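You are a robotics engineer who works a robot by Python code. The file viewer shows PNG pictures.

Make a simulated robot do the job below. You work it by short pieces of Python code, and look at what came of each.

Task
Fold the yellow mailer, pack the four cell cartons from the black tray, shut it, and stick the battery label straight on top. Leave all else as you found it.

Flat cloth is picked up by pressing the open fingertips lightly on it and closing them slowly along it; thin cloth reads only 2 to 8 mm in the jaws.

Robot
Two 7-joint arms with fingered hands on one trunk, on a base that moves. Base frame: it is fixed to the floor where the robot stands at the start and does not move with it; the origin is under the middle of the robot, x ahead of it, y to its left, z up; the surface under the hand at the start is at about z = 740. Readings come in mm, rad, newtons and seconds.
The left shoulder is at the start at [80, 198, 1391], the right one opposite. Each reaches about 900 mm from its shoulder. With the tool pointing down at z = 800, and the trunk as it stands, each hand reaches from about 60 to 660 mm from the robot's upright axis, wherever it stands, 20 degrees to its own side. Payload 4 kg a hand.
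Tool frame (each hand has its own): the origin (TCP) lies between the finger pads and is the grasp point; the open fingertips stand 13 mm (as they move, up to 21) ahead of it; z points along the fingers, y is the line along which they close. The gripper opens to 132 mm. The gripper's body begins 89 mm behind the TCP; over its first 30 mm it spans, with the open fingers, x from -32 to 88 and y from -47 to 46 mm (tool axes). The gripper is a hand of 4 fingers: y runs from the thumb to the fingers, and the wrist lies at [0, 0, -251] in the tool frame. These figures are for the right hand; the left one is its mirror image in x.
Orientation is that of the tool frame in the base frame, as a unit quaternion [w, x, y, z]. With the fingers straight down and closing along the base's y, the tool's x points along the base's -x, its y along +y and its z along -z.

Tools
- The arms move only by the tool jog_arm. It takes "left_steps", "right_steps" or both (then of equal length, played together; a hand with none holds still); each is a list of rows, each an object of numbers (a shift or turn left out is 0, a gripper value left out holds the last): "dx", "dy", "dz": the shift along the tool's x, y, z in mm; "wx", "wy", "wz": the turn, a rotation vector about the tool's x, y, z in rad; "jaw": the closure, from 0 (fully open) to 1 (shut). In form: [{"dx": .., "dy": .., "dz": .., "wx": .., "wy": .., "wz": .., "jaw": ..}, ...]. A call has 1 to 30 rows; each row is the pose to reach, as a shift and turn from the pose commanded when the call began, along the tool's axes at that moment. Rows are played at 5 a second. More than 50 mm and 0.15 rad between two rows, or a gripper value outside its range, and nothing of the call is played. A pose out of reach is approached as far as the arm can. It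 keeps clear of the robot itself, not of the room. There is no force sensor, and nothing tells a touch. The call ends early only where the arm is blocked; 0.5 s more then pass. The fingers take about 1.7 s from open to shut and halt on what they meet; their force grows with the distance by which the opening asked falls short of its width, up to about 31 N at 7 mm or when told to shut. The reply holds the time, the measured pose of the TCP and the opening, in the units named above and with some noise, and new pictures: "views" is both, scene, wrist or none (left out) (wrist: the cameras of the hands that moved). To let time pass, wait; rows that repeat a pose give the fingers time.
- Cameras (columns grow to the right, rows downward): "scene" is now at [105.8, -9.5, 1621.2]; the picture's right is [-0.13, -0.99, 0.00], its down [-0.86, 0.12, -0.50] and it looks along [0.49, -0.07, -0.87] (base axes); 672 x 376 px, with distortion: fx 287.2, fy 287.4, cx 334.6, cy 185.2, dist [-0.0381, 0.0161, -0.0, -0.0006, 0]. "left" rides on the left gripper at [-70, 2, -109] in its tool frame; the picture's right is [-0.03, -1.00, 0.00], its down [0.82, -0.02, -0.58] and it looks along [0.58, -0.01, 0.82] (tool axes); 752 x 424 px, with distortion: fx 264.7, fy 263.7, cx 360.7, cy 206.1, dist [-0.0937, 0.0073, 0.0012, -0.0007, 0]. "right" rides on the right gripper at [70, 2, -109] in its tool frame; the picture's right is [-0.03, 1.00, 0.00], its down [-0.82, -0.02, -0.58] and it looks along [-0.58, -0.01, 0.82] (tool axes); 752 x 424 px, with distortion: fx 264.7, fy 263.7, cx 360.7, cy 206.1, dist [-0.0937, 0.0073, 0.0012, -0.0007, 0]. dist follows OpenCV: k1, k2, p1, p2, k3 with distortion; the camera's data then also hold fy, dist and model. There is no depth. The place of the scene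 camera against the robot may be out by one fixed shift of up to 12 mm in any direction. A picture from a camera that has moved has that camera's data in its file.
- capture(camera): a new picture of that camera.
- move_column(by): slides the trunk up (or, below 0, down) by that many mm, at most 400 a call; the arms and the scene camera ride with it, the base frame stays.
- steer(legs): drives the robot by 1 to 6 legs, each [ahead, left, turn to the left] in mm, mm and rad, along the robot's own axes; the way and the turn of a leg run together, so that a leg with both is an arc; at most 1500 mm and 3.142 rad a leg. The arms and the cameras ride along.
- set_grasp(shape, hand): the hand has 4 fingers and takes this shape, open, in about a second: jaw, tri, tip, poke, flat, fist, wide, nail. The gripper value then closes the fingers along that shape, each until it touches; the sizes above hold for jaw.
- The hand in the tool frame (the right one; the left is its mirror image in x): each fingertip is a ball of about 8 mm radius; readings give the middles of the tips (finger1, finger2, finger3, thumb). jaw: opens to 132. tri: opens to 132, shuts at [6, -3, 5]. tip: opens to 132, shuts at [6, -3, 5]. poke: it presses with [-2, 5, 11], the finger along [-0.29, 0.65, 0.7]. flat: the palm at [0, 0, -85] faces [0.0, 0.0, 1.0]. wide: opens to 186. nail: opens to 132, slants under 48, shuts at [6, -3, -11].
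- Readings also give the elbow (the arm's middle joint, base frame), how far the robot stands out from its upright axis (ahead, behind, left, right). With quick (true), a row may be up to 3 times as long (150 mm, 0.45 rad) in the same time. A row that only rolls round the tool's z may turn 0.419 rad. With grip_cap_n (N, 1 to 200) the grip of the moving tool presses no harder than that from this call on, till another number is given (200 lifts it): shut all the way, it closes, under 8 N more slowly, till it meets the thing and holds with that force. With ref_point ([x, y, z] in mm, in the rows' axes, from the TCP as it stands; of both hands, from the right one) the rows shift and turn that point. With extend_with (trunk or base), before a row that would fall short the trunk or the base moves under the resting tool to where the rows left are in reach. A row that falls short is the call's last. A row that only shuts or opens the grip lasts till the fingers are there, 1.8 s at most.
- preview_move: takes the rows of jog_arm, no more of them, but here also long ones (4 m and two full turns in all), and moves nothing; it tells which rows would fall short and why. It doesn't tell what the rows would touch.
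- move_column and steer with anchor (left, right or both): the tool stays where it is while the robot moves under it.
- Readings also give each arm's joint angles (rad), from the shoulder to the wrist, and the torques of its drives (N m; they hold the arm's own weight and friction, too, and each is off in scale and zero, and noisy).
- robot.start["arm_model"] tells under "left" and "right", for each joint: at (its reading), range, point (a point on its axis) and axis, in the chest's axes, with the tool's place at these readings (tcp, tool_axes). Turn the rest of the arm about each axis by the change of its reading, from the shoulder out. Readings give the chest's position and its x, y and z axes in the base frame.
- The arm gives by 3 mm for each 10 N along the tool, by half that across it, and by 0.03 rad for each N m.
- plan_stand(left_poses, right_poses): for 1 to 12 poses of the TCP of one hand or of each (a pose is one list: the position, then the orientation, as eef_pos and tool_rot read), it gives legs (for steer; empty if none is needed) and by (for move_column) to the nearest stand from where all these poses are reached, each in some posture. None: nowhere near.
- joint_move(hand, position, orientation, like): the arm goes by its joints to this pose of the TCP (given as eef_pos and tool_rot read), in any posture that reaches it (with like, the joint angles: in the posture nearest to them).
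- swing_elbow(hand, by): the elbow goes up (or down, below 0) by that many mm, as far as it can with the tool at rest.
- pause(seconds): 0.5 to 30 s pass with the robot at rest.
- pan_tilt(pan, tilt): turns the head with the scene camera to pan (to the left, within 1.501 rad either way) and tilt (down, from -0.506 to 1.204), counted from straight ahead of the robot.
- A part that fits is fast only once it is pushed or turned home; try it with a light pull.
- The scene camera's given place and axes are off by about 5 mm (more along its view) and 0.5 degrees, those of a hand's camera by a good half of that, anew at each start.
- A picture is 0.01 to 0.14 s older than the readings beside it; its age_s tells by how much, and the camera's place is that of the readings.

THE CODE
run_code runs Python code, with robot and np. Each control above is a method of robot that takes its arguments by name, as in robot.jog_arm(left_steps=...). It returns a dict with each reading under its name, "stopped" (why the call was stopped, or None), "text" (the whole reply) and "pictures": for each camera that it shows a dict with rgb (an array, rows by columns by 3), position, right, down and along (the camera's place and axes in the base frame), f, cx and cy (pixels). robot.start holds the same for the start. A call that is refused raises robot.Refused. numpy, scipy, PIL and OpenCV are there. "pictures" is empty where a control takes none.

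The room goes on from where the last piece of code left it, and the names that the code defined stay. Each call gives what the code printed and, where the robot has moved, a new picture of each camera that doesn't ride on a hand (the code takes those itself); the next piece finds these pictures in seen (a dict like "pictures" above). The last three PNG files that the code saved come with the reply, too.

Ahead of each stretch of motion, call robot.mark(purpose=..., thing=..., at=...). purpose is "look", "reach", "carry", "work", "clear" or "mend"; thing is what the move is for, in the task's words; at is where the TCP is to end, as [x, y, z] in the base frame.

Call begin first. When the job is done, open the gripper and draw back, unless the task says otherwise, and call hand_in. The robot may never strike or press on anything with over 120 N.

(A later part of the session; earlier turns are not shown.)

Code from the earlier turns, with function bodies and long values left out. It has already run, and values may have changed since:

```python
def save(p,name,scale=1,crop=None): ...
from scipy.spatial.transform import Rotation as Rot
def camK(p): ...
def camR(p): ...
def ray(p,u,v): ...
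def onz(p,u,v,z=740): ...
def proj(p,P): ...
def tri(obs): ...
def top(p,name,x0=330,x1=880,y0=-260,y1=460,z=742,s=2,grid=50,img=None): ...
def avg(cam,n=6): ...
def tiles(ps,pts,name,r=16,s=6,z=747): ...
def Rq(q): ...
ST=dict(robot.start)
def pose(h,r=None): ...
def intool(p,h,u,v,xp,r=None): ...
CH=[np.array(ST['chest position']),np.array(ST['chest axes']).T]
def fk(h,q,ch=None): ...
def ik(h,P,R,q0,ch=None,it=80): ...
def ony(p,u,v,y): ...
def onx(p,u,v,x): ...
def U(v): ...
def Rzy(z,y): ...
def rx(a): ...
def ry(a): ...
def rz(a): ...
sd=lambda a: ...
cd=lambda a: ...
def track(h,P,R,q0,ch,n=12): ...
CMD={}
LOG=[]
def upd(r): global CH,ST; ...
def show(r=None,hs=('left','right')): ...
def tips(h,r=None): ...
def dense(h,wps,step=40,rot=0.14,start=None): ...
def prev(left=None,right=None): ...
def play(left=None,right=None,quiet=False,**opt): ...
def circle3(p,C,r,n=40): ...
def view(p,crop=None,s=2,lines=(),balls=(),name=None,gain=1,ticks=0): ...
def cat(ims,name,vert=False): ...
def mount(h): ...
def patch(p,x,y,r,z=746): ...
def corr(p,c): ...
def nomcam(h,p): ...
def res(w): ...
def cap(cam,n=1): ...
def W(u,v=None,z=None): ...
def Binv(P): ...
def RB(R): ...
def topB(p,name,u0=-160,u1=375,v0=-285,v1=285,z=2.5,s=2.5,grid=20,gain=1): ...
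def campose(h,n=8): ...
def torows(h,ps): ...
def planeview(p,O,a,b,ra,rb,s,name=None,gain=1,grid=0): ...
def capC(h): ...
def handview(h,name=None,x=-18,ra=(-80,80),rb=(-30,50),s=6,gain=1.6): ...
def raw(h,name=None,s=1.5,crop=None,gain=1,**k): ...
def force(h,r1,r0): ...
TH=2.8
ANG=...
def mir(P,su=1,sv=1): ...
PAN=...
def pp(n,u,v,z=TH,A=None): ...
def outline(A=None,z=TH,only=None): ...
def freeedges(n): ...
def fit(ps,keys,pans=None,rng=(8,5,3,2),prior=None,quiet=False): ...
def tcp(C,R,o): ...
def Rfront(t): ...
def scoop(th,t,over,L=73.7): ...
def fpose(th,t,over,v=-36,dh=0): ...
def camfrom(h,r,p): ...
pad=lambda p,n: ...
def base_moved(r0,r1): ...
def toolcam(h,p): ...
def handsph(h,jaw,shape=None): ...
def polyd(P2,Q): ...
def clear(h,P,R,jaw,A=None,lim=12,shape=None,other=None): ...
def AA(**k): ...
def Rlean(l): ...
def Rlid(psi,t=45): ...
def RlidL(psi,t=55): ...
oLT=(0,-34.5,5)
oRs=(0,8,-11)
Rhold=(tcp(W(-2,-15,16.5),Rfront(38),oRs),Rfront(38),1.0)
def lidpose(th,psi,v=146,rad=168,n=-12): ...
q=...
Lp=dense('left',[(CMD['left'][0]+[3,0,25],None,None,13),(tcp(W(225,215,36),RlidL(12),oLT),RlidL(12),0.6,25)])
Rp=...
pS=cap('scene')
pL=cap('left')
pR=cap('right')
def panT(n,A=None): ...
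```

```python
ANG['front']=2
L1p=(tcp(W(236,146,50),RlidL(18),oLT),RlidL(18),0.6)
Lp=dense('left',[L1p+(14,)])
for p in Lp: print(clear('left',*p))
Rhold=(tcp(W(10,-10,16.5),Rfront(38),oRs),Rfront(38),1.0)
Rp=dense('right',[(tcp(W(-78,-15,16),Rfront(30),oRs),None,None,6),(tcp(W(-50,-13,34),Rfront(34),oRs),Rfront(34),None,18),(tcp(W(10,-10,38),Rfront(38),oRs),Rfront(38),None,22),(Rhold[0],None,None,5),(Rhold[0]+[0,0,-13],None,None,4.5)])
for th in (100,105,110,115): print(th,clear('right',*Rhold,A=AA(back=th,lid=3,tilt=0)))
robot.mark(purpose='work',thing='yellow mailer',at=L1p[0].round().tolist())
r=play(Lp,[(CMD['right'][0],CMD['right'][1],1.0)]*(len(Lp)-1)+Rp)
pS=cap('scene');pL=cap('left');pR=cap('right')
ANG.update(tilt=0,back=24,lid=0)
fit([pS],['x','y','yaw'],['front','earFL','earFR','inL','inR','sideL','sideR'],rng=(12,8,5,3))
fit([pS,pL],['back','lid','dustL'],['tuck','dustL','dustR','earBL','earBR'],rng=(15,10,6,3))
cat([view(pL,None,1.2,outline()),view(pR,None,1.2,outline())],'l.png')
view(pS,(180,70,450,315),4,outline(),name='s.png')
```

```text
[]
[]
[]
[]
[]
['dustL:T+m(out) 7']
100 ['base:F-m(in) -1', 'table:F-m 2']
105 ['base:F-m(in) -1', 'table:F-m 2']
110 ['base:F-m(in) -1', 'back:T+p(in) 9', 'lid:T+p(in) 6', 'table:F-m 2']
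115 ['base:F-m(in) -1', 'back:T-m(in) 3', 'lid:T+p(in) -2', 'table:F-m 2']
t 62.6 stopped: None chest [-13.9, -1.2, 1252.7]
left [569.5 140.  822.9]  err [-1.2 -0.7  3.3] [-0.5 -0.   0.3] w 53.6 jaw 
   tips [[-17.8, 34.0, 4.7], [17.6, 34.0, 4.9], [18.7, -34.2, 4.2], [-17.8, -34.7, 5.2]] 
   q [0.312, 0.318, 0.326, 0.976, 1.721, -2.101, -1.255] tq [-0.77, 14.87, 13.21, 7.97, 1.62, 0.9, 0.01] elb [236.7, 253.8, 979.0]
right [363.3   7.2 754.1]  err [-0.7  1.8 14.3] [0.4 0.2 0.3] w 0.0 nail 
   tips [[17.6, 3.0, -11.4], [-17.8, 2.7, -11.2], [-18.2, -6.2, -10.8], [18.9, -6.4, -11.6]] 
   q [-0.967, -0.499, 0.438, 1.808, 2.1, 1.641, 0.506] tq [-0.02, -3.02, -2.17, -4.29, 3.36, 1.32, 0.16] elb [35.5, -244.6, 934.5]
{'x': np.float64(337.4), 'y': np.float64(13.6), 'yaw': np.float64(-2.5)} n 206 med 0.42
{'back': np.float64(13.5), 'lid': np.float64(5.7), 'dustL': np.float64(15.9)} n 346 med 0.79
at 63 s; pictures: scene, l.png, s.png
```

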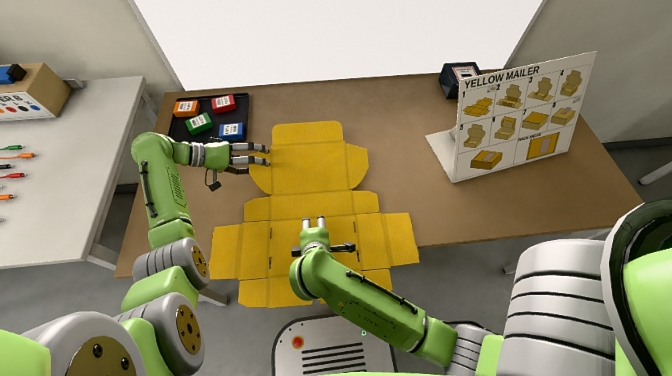

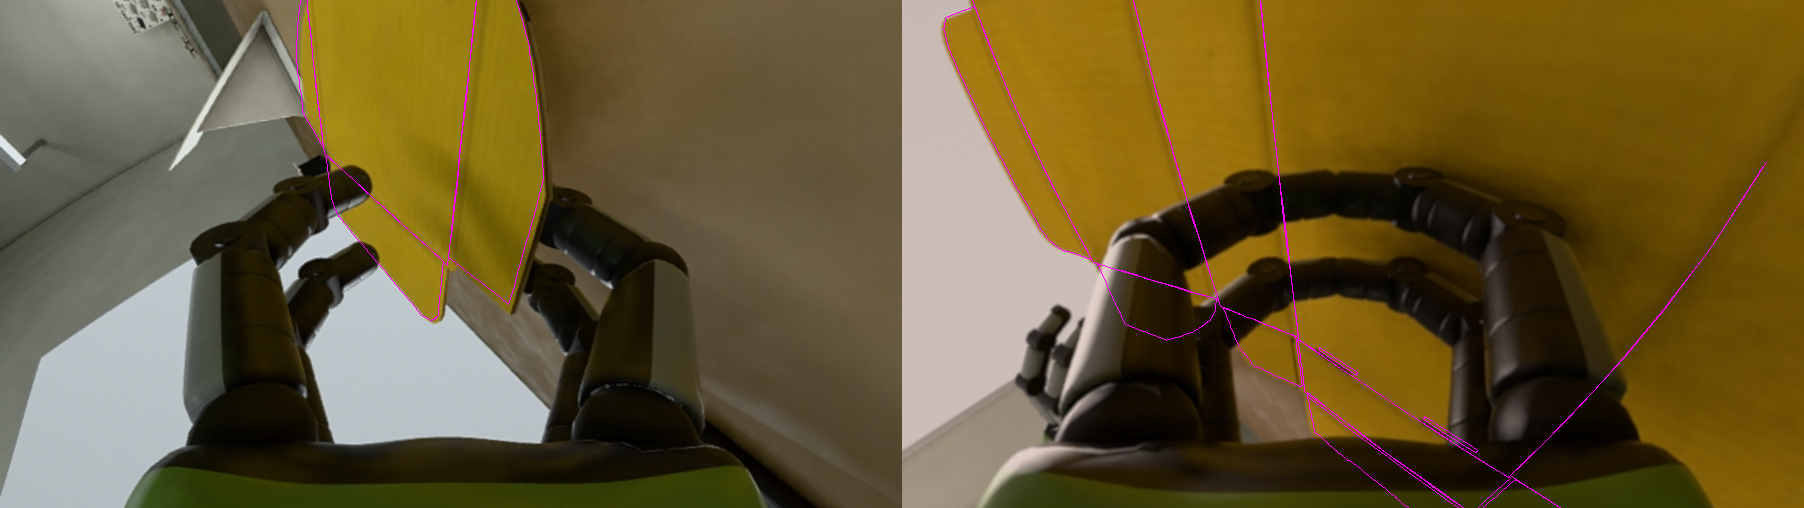

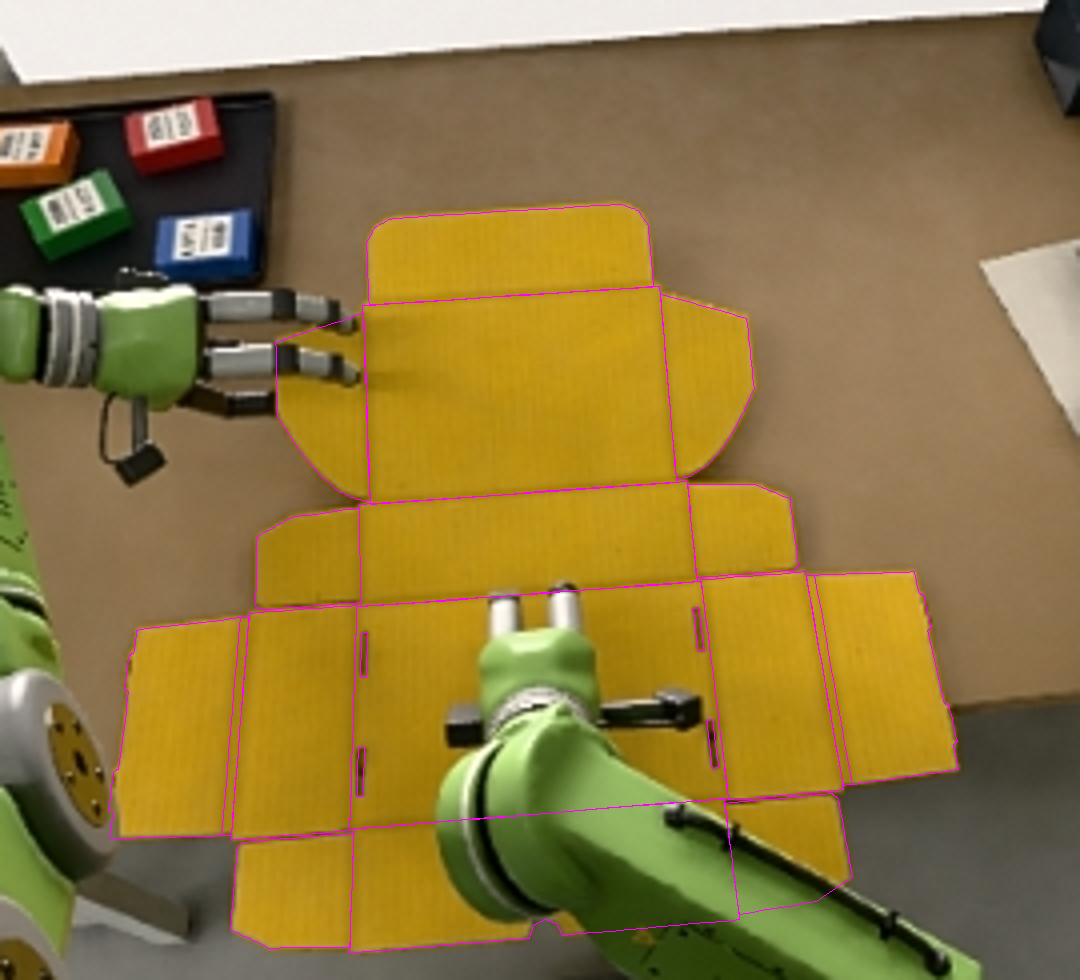

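```python
print(force('right',LOG[-1],LOG[-2]))
oN=(-18,-34.5,5)
def RlidL2(psi,t,yw): return RB(ry(-psi)@rz(yw)@Rzy((0,-sd(t),-cd(t)),(0,-cd(t),sd(t))))
def lidpose2(th,rc,psi,t,yw,v=93,n=-9.5):
    C=W(76+rc*cd(th)-n*sd(th),v,1.4+rc*sd(th)+n*cd(th));R=RlidL2(psi,t,yw);return tcp(C,R,oN),R,0.6
print(Binv(tips('left')))
seq=[(20,143,18,68,8,122),(20,143,18,79,18,95),(35,132,22,82,14,93),(55,118,32,82,3,93),(75,112,47,82,-3,93),(95,112,64,82,-3,93),(114,112,82,82,-3,93)]
q=np.array(ST['left_joint angles']);RH=(pose('right')[0],pose('right')[1],1.0);wpL=[]
for th,rc,psi,t,yw,v in seq:
    P,R,j=lidpose2(th,rc,psi,t,yw,v);wpL.append((P,R,j,14));q,e,ea=track('left',P,R,q,CH)
    print(th,q.round(2),round(e,1),Binv(fk('left',q)[2][3]).round(),Binv(fk('left',q)[2][5]).round(),clear('left',P,R,j,AA(back=th-2,lid=5,dustL=2),other=RH))
prev(dense('left',wpL))
```

```text
[-12.212 -11.695  34.952]
[[202.193 112.615 101.51 ]
 [235.879 113.388 112.365]
 [253.118 153.061  59.622]
 [218.744 151.563  47.388]]
20 [ 0.33  0.35  0.23  0.87  1.91 -2.02 -1.39] 0.0 [-116.  237.  234.] [161. 347. 159.] ['lid:T-d(out) 7', 'dustL:T-p(out) -2']
20 [ 0.33  0.32  0.15  0.82  2.09 -1.9  -1.54] 0.0 [-132.  230.  221.] [132. 334. 102.] ['lid:T-d(out) 1', 'dustL:T-p(out) -6']
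35 [ 0.35  0.25  0.21  0.91  2.21 -2.06 -1.46] 0.0 [-145.  227.  215.] [124. 339. 118.] ['lid:T-d(out) 0', 'dustL:T-p(out) -6']
55 [ 0.36  0.16  0.3   1.04  2.33 -2.35 -1.36] 0.0 [-159.  224.  213.] [119. 343. 155.] ['lid:T-d(out) -0', 'dustL:T-p(out) -3', 'dustL:body(in) 12']
75 [ 0.39  0.    0.38  1.22  2.44 -2.52 -1.41] 0.0 [-193.  212.  203.] [ 84. 341. 178.] ['lid:T-d(out) -1', 'dustL:T-p(out) -1', 'dustL:body(out) 7']
95 [ 0.46 -0.17  0.39  1.4   2.54 -2.6  -1.62] 0.0 [-242.  193.  192.] [ 26. 341. 172.] ['lid:T-d(out) -1', 'dustL:T-p(out) -1', 'dustL:body(out) 7']
114 [ 0.54 -0.28  0.36  1.48  2.67 -2.73 -1.88] 0.1 [-280.  172.  187.] [-26. 341. 148.] ['lid:T-d(out) -1', 'dustL:T-p(out) -1', 'dustL:body(out) 7', 'HAND F-d-sensor 24']
every row is in reach
left fingertips at the last pose, as now bent (base frame): [[313.0, 98.0, 860.0], [318.0, 96.0, 896.0], [386.0, 103.0, 887.0], [381.0, 105.0, 851.0]]
at 63 s; pictures: scene
```

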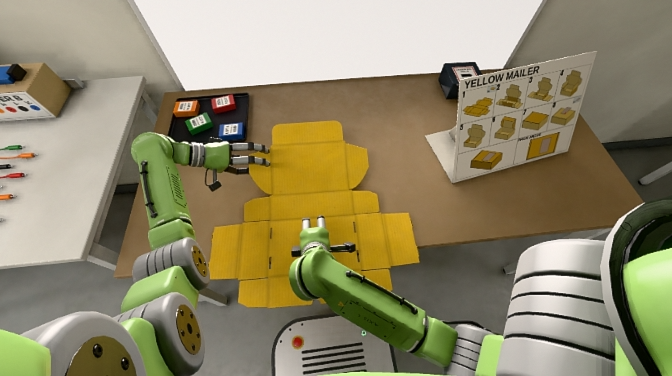

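```python
seq=[(20,143,18,70,8,122),(20,143,18,81,18,95),(35,132,22,85,14,94),(55,118,32,85,3,94),(75,112,47,84,-3,95),(95,112,64,84,-3,95),(114,112,82,84,-3,95)]
wpL=[lidpose2(*s)+(14,) for s in seq]
robot.mark(purpose='work',thing='yellow mailer',at=wpL[-1][0].round().tolist())
r=play(dense('left',wpL[:4]),None)
def look(keys,pans=None,cams=('scene','left'),rng=(15,10,6,3),pose_=True,crop=(180,40,450,315),hs=('left','right'),s=4):
    global PS
    PS={c:cap(c) for c in ('scene','left','right')}
    if pose_: fit([PS['scene']],['x','y','yaw'],pose_ if pose_ is not True else ['front','earFL','earFR','inL','inR','sideL','sideR'],rng=(10,6,4,3))
    if keys: fit([PS[c] for c in cams],keys,pans,rng=rng)
    if hs: cat([view(PS[h],None,1.15,outline(),gain=1.2) for h in hs],'l.png')
    view(PS['scene'],crop,s,outline(),name='s.png')
ANG.update(back=50,lid=9,dustL=4)
look(['back','lid','dustL'],['tuck','dustL','dustR','earBL','earBR'],('scene','left','right'))
```

```text
t 65.5 stopped: None chest [-13.9, -1.0, 1252.5]
left [489.3 104.4 875. ]  err [-0.4  0.4  3.4] [ 0.1 -0.5  0.5] w 52.1 jaw 
   tips [[-17.8, 34.0, 4.7], [17.6, 34.0, 4.9], [18.7, -34.2, 4.2], [-17.4, -34.0, 4.1]] 
   q [0.363, 0.183, 0.293, 0.993, 2.396, -2.396, -1.351] tq [-1.38, 10.75, 9.58, 6.1, 1.15, 0.28, 0.12] elb [196.3, 248.5, 955.1]
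{'x': np.float64(337.4), 'y': np.float64(13.5), 'yaw': np.float64(-2.5)} n 206 med 0.41
{'back': np.float64(51.8), 'lid': np.float64(8.8), 'dustL': np.float64(4.4)} n 374 med 0.42
at 65 s; pictures: scene, l.png, s.png
```

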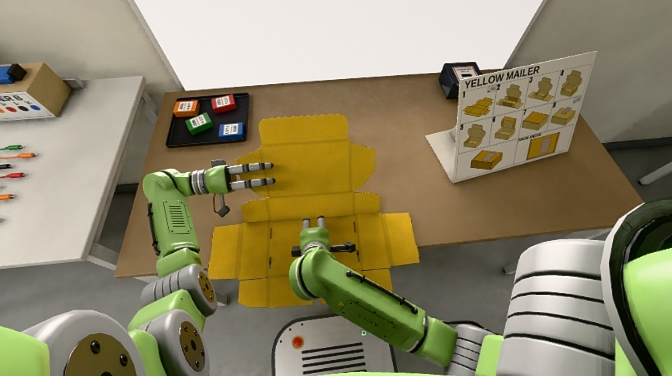

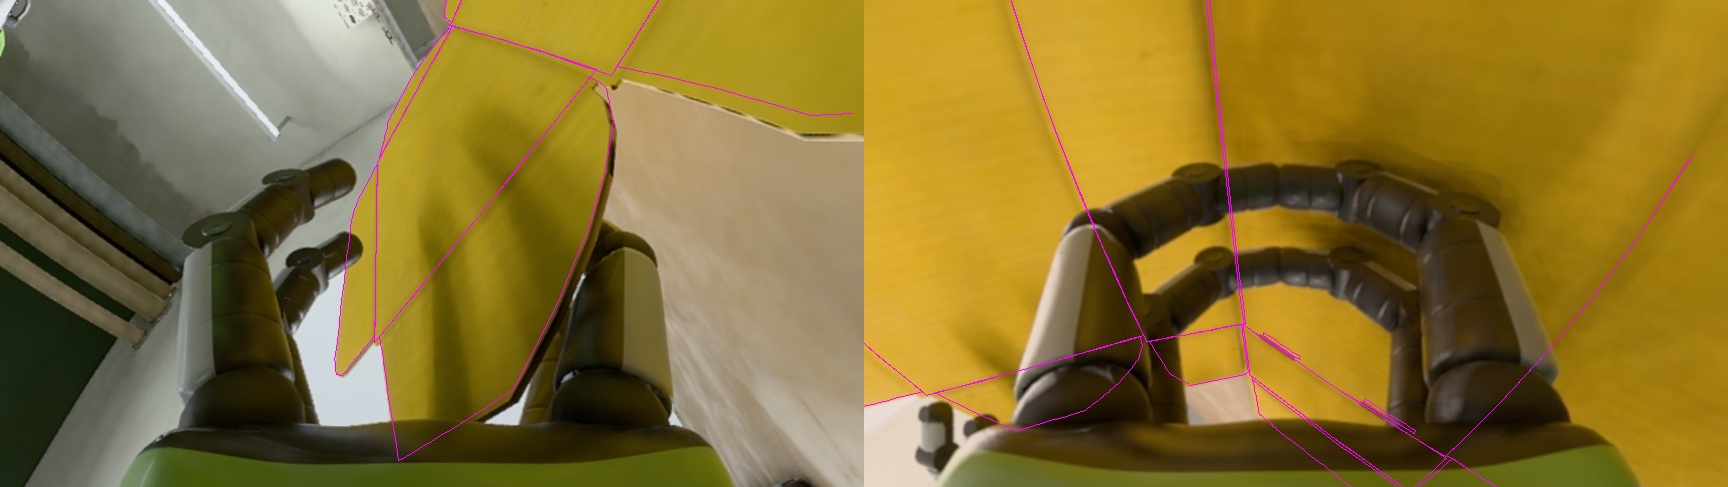

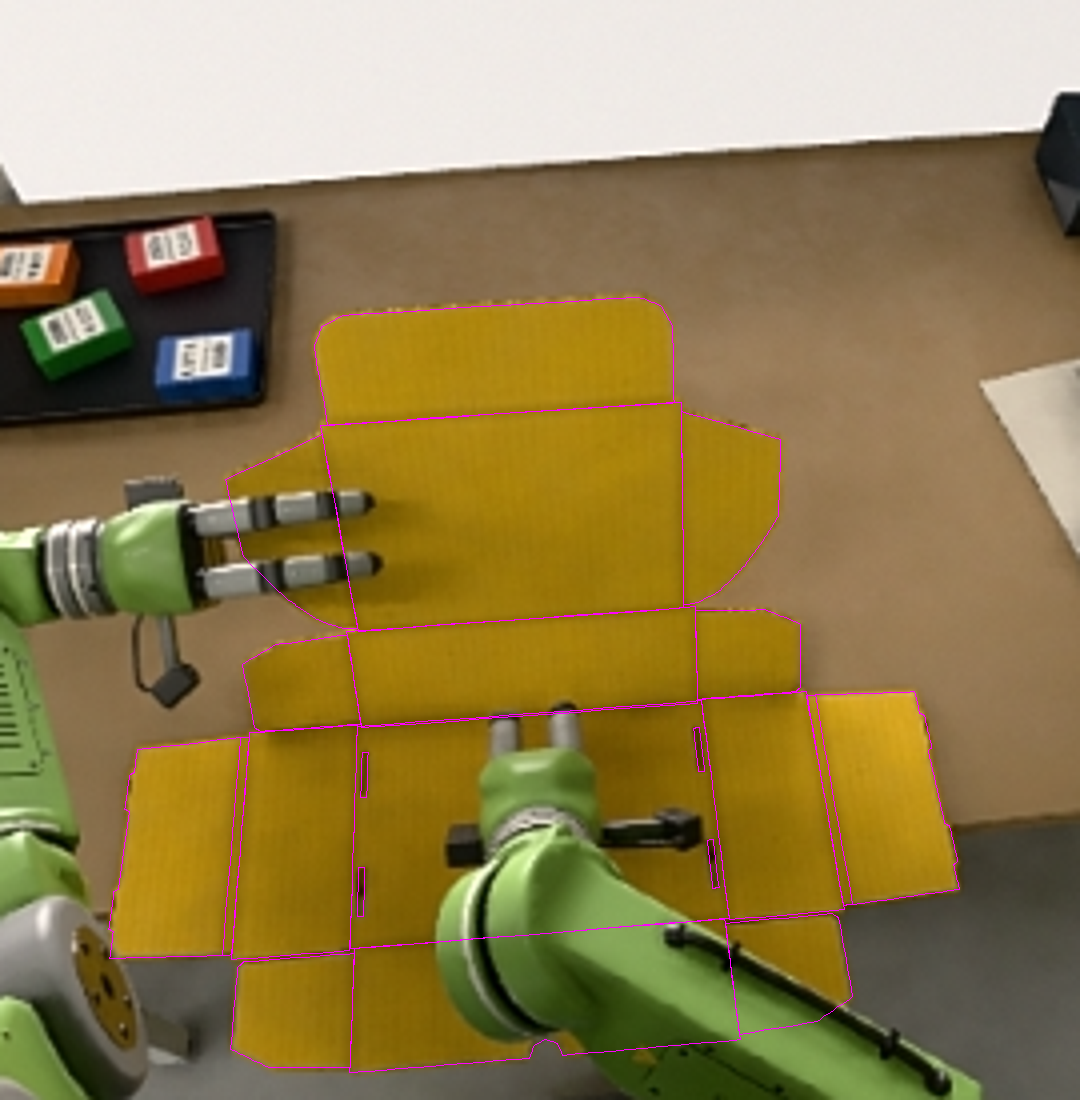

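```python
seq=[(75,110,47,84,-3,95),(95,106,64,84,-3,95),(112,104,80,84,-3,95)]
wpL=[lidpose2(*s)+(14,) for s in seq]
r=play(dense('left',wpL),None)
ANG.update(back=109,lid=8)
look(['back','lid','dustL'],['tuck','dustL','dustR','earBL','earBR'],('scene','left','right'))
print(clear('right',pose('right')[0],pose('right')[1],1.0))
```

```text
t 68.3 stopped: None chest [-14.5, -2.0, 1251.7]
left [355.3 108.2 871.3]  err [-0.9 -0.   6.1] [-0.1 -0.8  0.3] w 53.9 jaw 
   tips [[-17.8, 34.0, 4.7], [17.6, 34.0, 4.9], [18.7, -34.2, 4.2], [-18.4, -36.3, 5.4]] 
   q [0.527, -0.253, 0.379, 1.435, 2.717, -2.787, -1.805] tq [-1.71, 4.01, 7.16, 5.7, 0.91, 0.5, 0.09] elb [77.7, 204.6, 924.7]
{'x': np.float64(337.3), 'y': np.float64(13.7), 'yaw': np.float64(-2.4)} n 186 med 0.41
{'back': np.float64(107.5), 'lid': np.float64(13.1), 'dustL': np.float64(1.9)} n 70 med 0.63
['base:F+m(in) 0', 'back:T+p(in) 9', 'lid:T+p(in) 4', 'table:F+m 3']
at 68 s; pictures: scene, l.png, s.png
```

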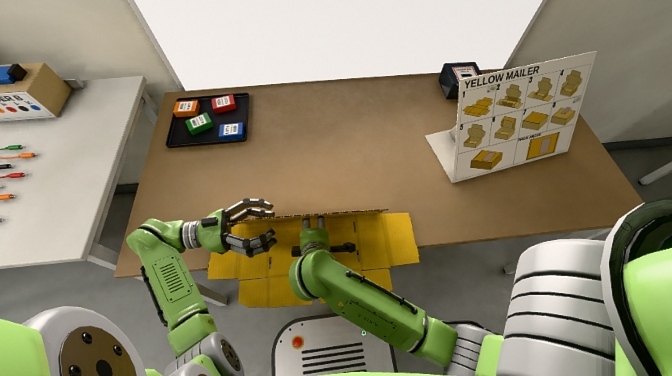

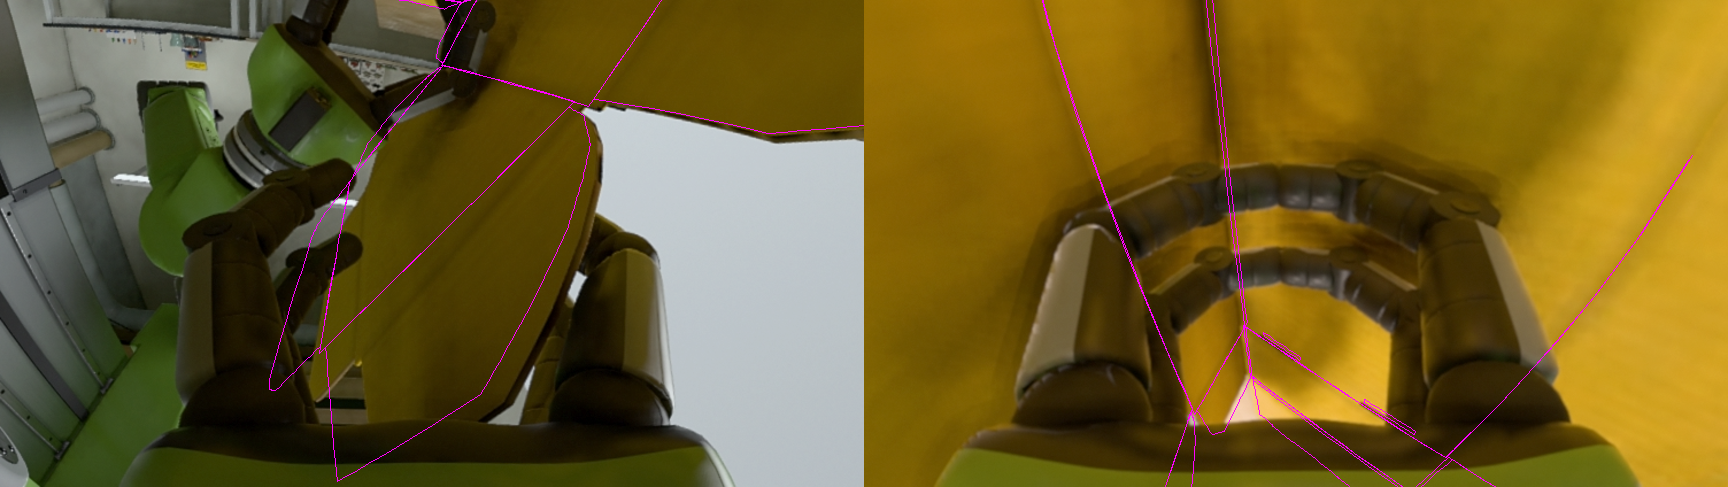

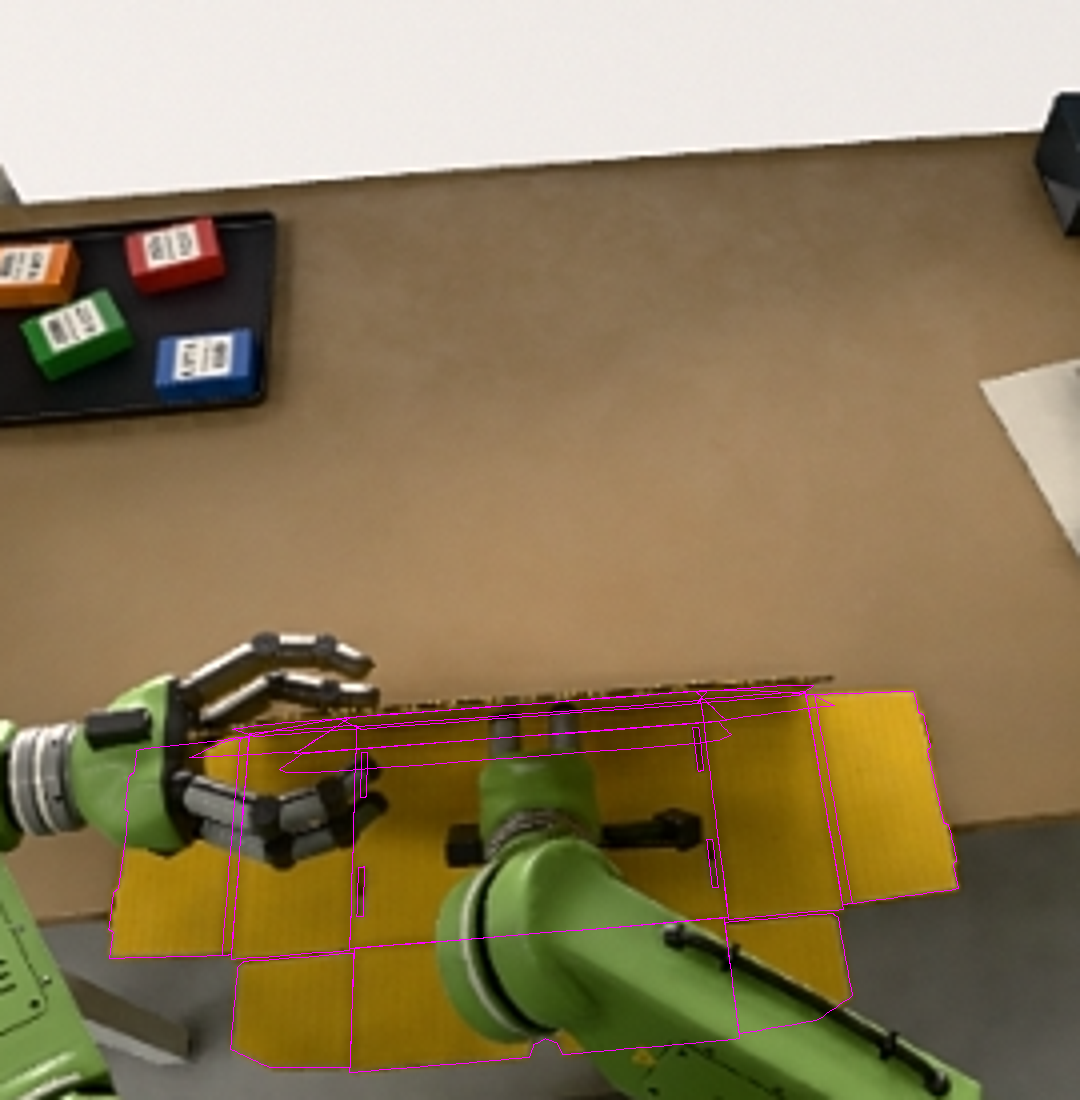

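```python
seq=[(95,106,66,84,-3,97),(76,110,56,84,-3,100)]
robot.mark(purpose='work',thing='yellow mailer',at=lidpose2(*seq[-1])[0].round().tolist())
r=play(dense('left',[lidpose2(*s)+(14,) for s in seq]),None)
ANG.update(back=85,lid=2,dustL=2)
look(['back','lid'],['tuck','dustL','dustR','earBL','earBR'],('scene',),rng=(25,15,10,6,3),crop=(180,120,450,315))
```

```text
t 70.1 stopped: None chest [-14.4, -2.0, 1251.6]
left [432.5 109.8 886. ]  err [-2.  -0.3  5.7] [-0.3 -0.3  0.1] w 53.3 jaw 
   tips [[-17.8, 34.0, 4.7], [17.6, 34.0, 4.9], [18.7, -34.2, 4.2], [-17.5, -35.1, 5.2]] 
   q [0.415, -0.007, 0.379, 1.216, 2.531, -2.592, -1.522] tq [-0.3, 8.76, 10.08, 6.83, 1.14, 0.91, -0.06] elb [152.0, 234.0, 940.5]
{'x': np.float64(337.4), 'y': np.float64(13.8), 'yaw': np.float64(-2.5)} n 202 med 0.42
{'back': np.float64(76.2), 'lid': np.float64(2.4)} n 172 med 0.37
at 70 s; pictures: scene, l.png, s.png
```

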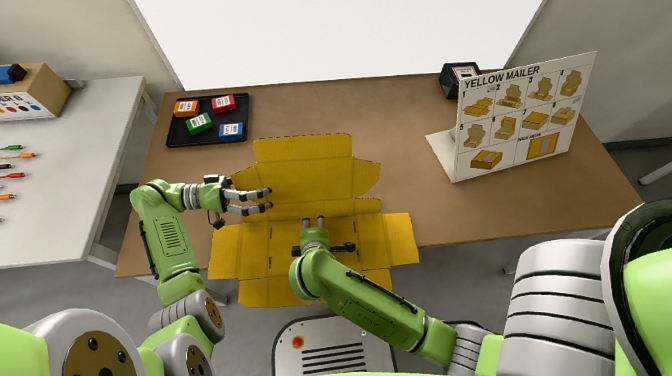

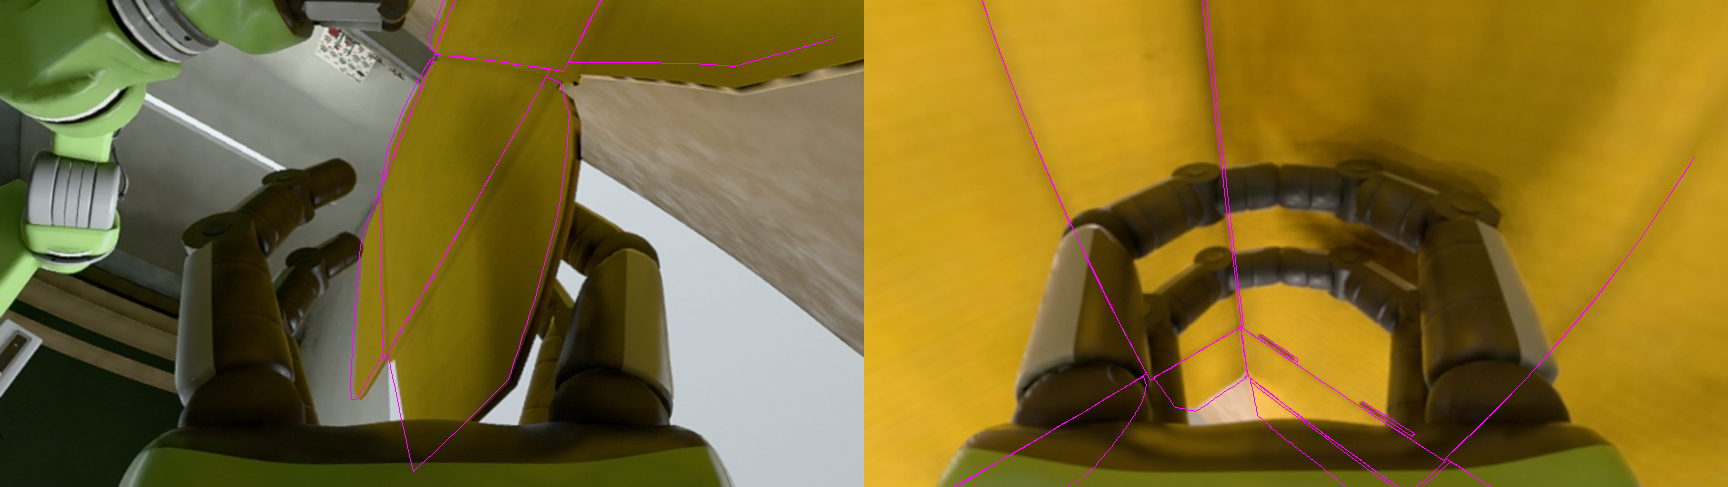

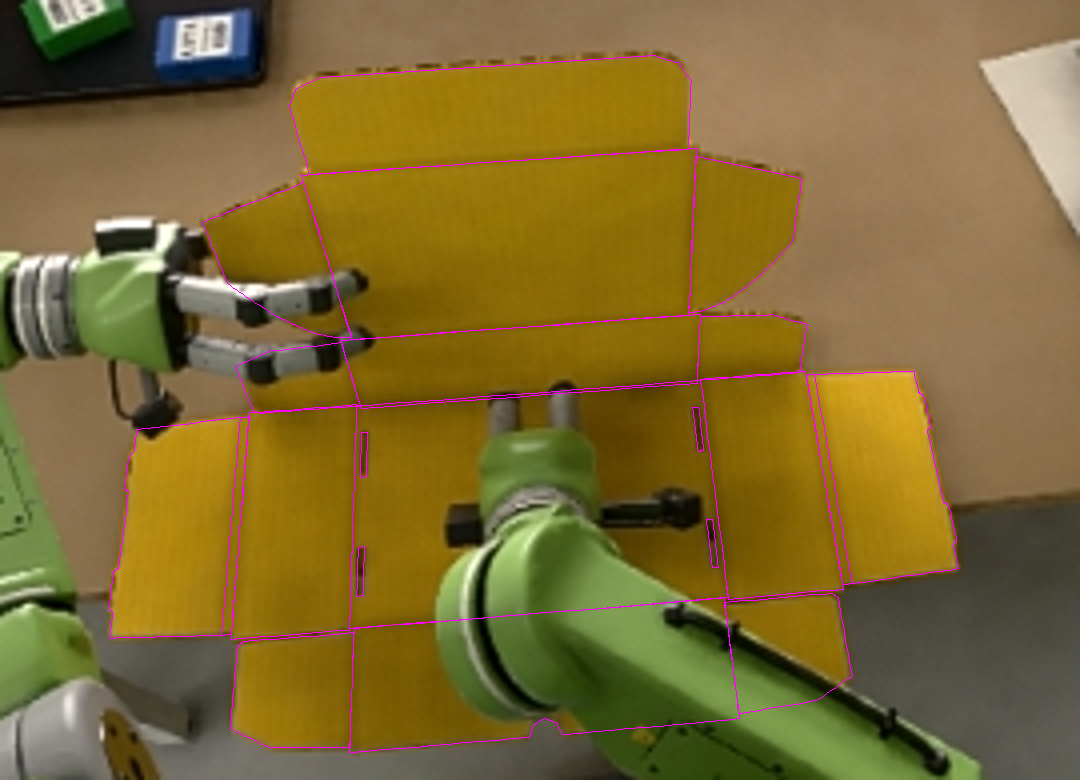

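```python
r=play(dense('left',[lidpose2(61,112,48,84,-1,100)+(14,)]),None)
ANG.update(back=70,lid=1,dustL=2)
look(['back','lid'],['tuck','dustL','dustR','earBL','earBR'],('scene',),rng=(25,15,10,6,3),crop=(180,110,450,315),hs=('left',),s=3)
print(clear('left',*pose('left'),0.6))
```

```text
t 71.7 stopped: None chest [-14.4, -2.0, 1251.6]
left [466.  111.4 876.1]  err [-0.5  2.1  4.6] [-0.3  0.2  0.5] w 52.3 jaw 
   tips [[-17.8, 34.0, 4.7], [17.6, 34.0, 4.9], [18.7, -34.2, 4.2], [-18.0, -34.4, 4.7]] 
   q [0.391, 0.122, 0.319, 1.072, 2.454, -2.503, -1.515] tq [-0.49, 11.06, 10.21, 6.44, 1.31, 0.76, -0.04] elb [179.4, 243.0, 951.0]
{'x': np.float64(337.4), 'y': np.float64(13.8), 'yaw': np.float64(-2.5)} n 202 med 0.42
{'back': np.float64(62.0), 'lid': np.float64(1.3)} n 209 med 0.37
['lid:T-d(out) 0', 'dustL:T-d(out) 2']
at 72 s; pictures: scene, l.png, s.png
```

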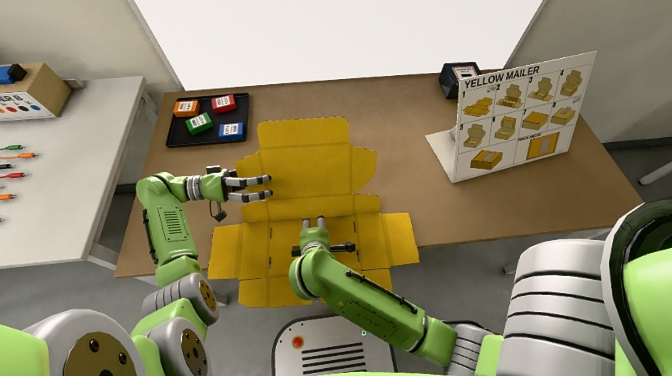

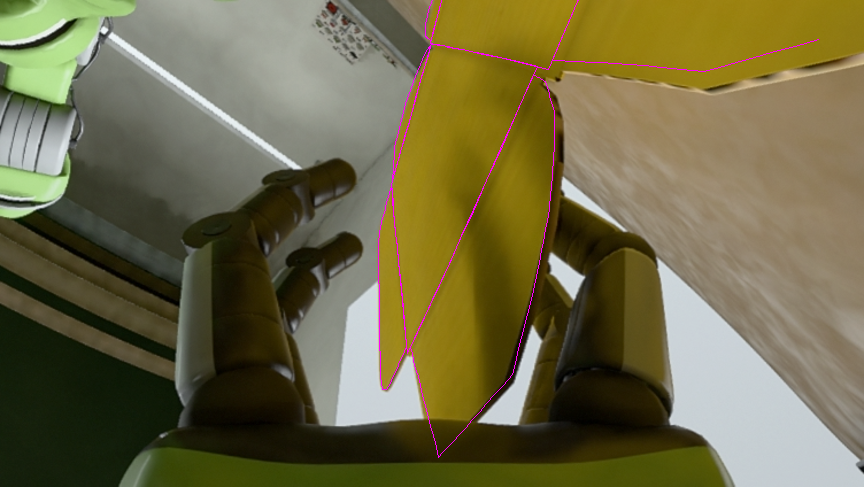

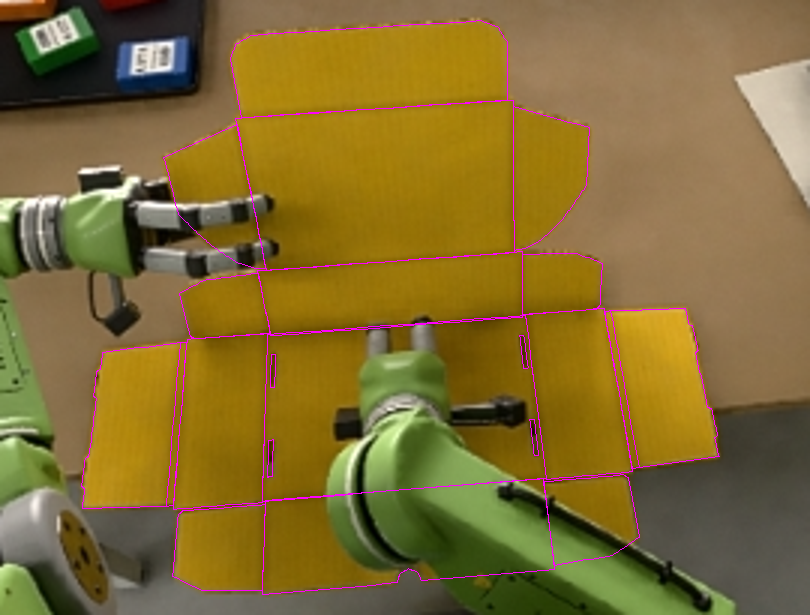

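```python
r=play(dense('left',[lidpose2(43,120,36,84,5,102)+(14,)]),None)
ANG.update(back=55,lid=0,dustL=2)
look(['back','lid'],['tuck','dustL','dustR','earBL','earBR'],('scene',),rng=(25,15,10,6,3),crop=(180,110,450,315),hs=('left',),s=3)
print(clear('left',*pose('left'),0.6,lim=30))
```

```text
t 72.9 stopped: None chest [-14.1, -1.9, 1251.6]
left [506.8 113.1 858.7]  err [0.8 1.7 3.8] [-0.2 -0.1  0.4] w 52.4 jaw 
   tips [[-17.8, 34.0, 4.7], [17.6, 34.0, 4.9], [18.7, -34.2, 4.2], [-18.9, -33.2, 5.4]] 
   q [0.374, 0.274, 0.222, 0.883, 2.349, -2.334, -1.541] tq [-0.49, 11.87, 10.76, 6.69, 1.15, 0.75, -0.02] elb [212.6, 254.4, 958.6]
{'x': np.float64(337.3), 'y': np.float64(13.8), 'yaw': np.float64(-2.5)} n 205 med 0.41
{'back': np.float64(44.1), 'lid': np.float64(1.1)} n 211 med 0.45
['lid:T-d(out) 1', 'dustL:T-d(out) 3', 'dustL:body(out) 25']
at 73 s; pictures: scene, l.png, s.png
```

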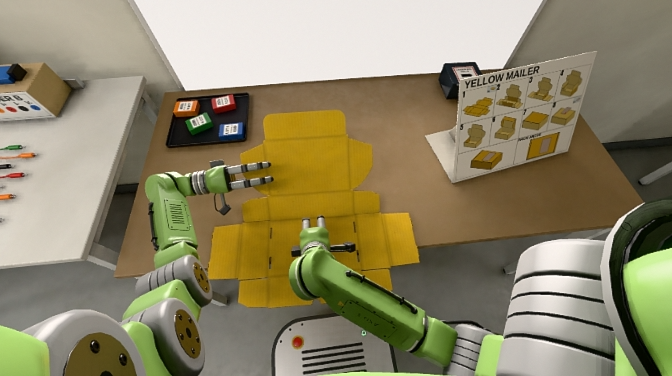

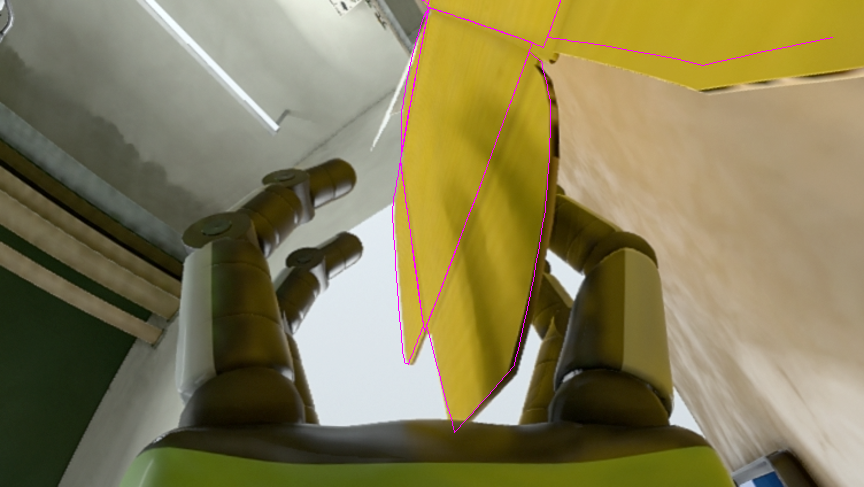

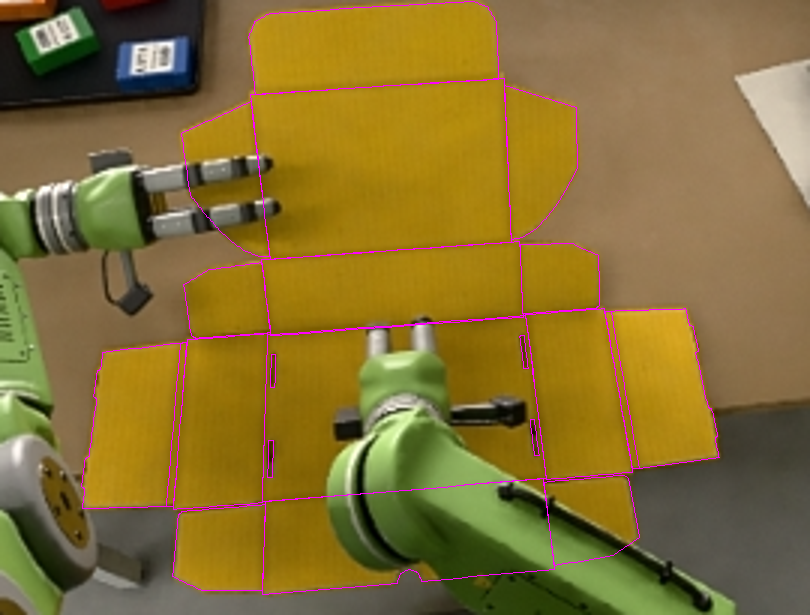

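```python
def lidpinch(th,gam,rc=118,v=103,jaw=1.0,n=0):
    er=np.array([cd(th),0,sd(th)]);en=np.array([-sd(th),0,cd(th)])
    z=np.array([0,-cd(gam),0])-er*sd(gam)
    return W(np.array([76,v,1.4])+rc*er+n*en),RB(Rzy(z,en)),jaw
RS=RB(rx(8)@Rzy((0,0,-1),(-1,0,0)))
Rside=(W(15,-238,4.5),RS,0.66)
print(Rside[1][:,2],clear('right',*Rside,AA(back=120)),clear('right',*Rside,AA(back=140)),clear('right',*Rside,AA(back=155)))
q=np.array(ST['left_joint angles'])
for th,g in [(65,5),(85,15),(100,15),(120,15),(140,15),(150,15),(156,15),(160,15)]:
    P,R,j=lidpinch(th,g);q,e,ea=track('left',P,R,q,CH)
    print(th,q.round(2),round(e,1),round(ea,2),Binv(fk('left',q)[2][5]).round(),clear('left',P,R,j,AA(back=th,lid=0,dustL=0)))
```

```text
[ 0.006  0.139 -0.99 ] ['inR:F+d(in) 2', 'inR:T+d(in) 2', 'table:T+d 5'] ['inR:F+d(in) 2', 'inR:T+d(in) 2', 'table:T+d 5'] ['inR:F+d(in) 2', 'inR:T+d(in) 2', 'table:T+d 5']
65 [ 0.37  0.3   0.19  0.88  2.5  -2.65 -1.84] 0.1 0.0 [135. 353. 128.] ['lid:F-d(in) -1', 'lid:T-d(out) -1', 'dustL:F-d(in) 3', 'dustL:T-d(out) 3']
85 [ 0.39  0.05  0.34  1.23  2.51 -2.76 -1.92] 0.0 0.0 [ 92. 346. 184.] ['lid:F+d(in) -1', 'lid:T+d(out) -1', 'dustL:F-d(in) 2', 'dustL:T-d(out) 2', 'dustL:body(in) 11']
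100 [ 0.45 -0.08  0.33  1.41  2.51 -2.74 -2.17] 0.0 0.0 [ 44. 346. 182.] ['lid:F+d(in) -1', 'lid:T-d(out) -1', 'dustL:F-d(in) 2', 'dustL:T-d(out) 2', 'dustL:body(out) 11']
120 [ 0.54 -0.21  0.27  1.55  2.51 -2.72 -2.57] 0.0 0.0 [-16. 346. 160.] ['lid:F+d(in) -1', 'lid:T+d(out) -1', 'dustL:F-d(in) 2', 'dustL:T-d(out) 2', 'dustL:body(out) 11']
140 [ 0.64 -0.07 -0.21  1.79  2.56 -2.77 -2.97] 1.0 0.0 [-64. 347. 120.] ['lid:F+d(in) -1', 'lid:T+d(out) -1', 'dustL:F-d(in) 2', 'dustL:T-d(out) 2', 'dustL:body(in) 11']
150 [ 0.66 -0.17 -0.08  1.81  2.66 -2.83 -2.97] 38.1 0.06 [-76. 346. 136.] ['lid:F+d(in) -1', 'lid:T-d(out) -1', 'dustL:F-d(in) 2', 'dustL:T-d(out) 2', 'dustL:body(out) 11']
156 [ 0.66 -0.   -0.42  1.99  2.65 -2.83 -2.97] 49.9 0.16 [-77. 344. 140.] ['base:F-m(in) 11', 'lid:F-d(in) -1', 'lid:T-d(out) -1', 'dustL:F-d(in) 2', 'dustL:T-d(out) 2', 'dustL:body(in) 11', 'sideL:F-p(in) 2', 'sideL:body(in) 9', 'spL:F-p(in) 12', 'spL:body(in) 6', 'inL:body(in) 5', 'table:F-p 5']
160 [ 0.67 -0.05 -0.35  2.04  2.72 -2.83 -2.97] 86.9 0.13 [-80. 345. 162.] ['base:F-m(in) 5', 'lid:F-d(in) -1', 'lid:T+d(out) -1', 'dustL:F-d(in) 2', 'dustL:T-d(out) 2', 'dustL:body(in) 11', 'earFL:F+p(in) 7', 'earFL:body(in) 9', 'sideL:F-p(in) -6', 'sideL:body(in) 2', 'spL:F-p(in) 3', 'spL:body(in) -2', 'inL:F-p(in) 5', 'inL:body(in) -4', 'table:F-p -2']
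at 73 s; pictures: none, as the robot has not moved
```

```python
wp=[lidpose2(36,128,33,80,10,135)+(20,),lidpose2(30,135,28,76,12,200)+(25,)]
print([clear('left',*w[:3],AA(back=35)) for w in wp])
robot.mark(purpose='clear',thing='yellow mailer',at=wp[-1][0].round().tolist())
r=play(dense('left',wp),None)
ANG.update(back=35,lid=0,dustL=2)
look(['back','lid'],['tuck','dustL','dustR','earBL','earBR'],('scene',),rng=(25,15,10,6,3),crop=(180,100,450,315),hs=('left',),s=3)
```

```text
[['dustL:T-d(out) -0'], []]
t 75.0 stopped: None chest [-14.2, -1.6, 1251.6]
left [541.6 206.2 843.7]  err [-1.9  1.   3.8] [-0.4  0.2  0.4] w 52.4 jaw 
   tips [[-17.8, 34.0, 4.7], [17.6, 34.0, 4.9], [18.7, -34.2, 4.2], [-18.9, -33.2, 5.4]] 
   q [0.543, 0.44, 0.159, 0.723, 2.222, -2.292, -1.503] tq [-0.88, 13.98, 11.27, 6.66, 1.2, 0.69, -0.07] elb [232.6, 298.8, 981.5]
{'x': np.float64(337.4), 'y': np.float64(13.8), 'yaw': np.float64(-2.5)} n 205 med 0.41
{'back': np.float64(41.2), 'lid': np.float64(2.4)} n 225 med 0.43
at 75 s; pictures: scene, l.png, s.png
```

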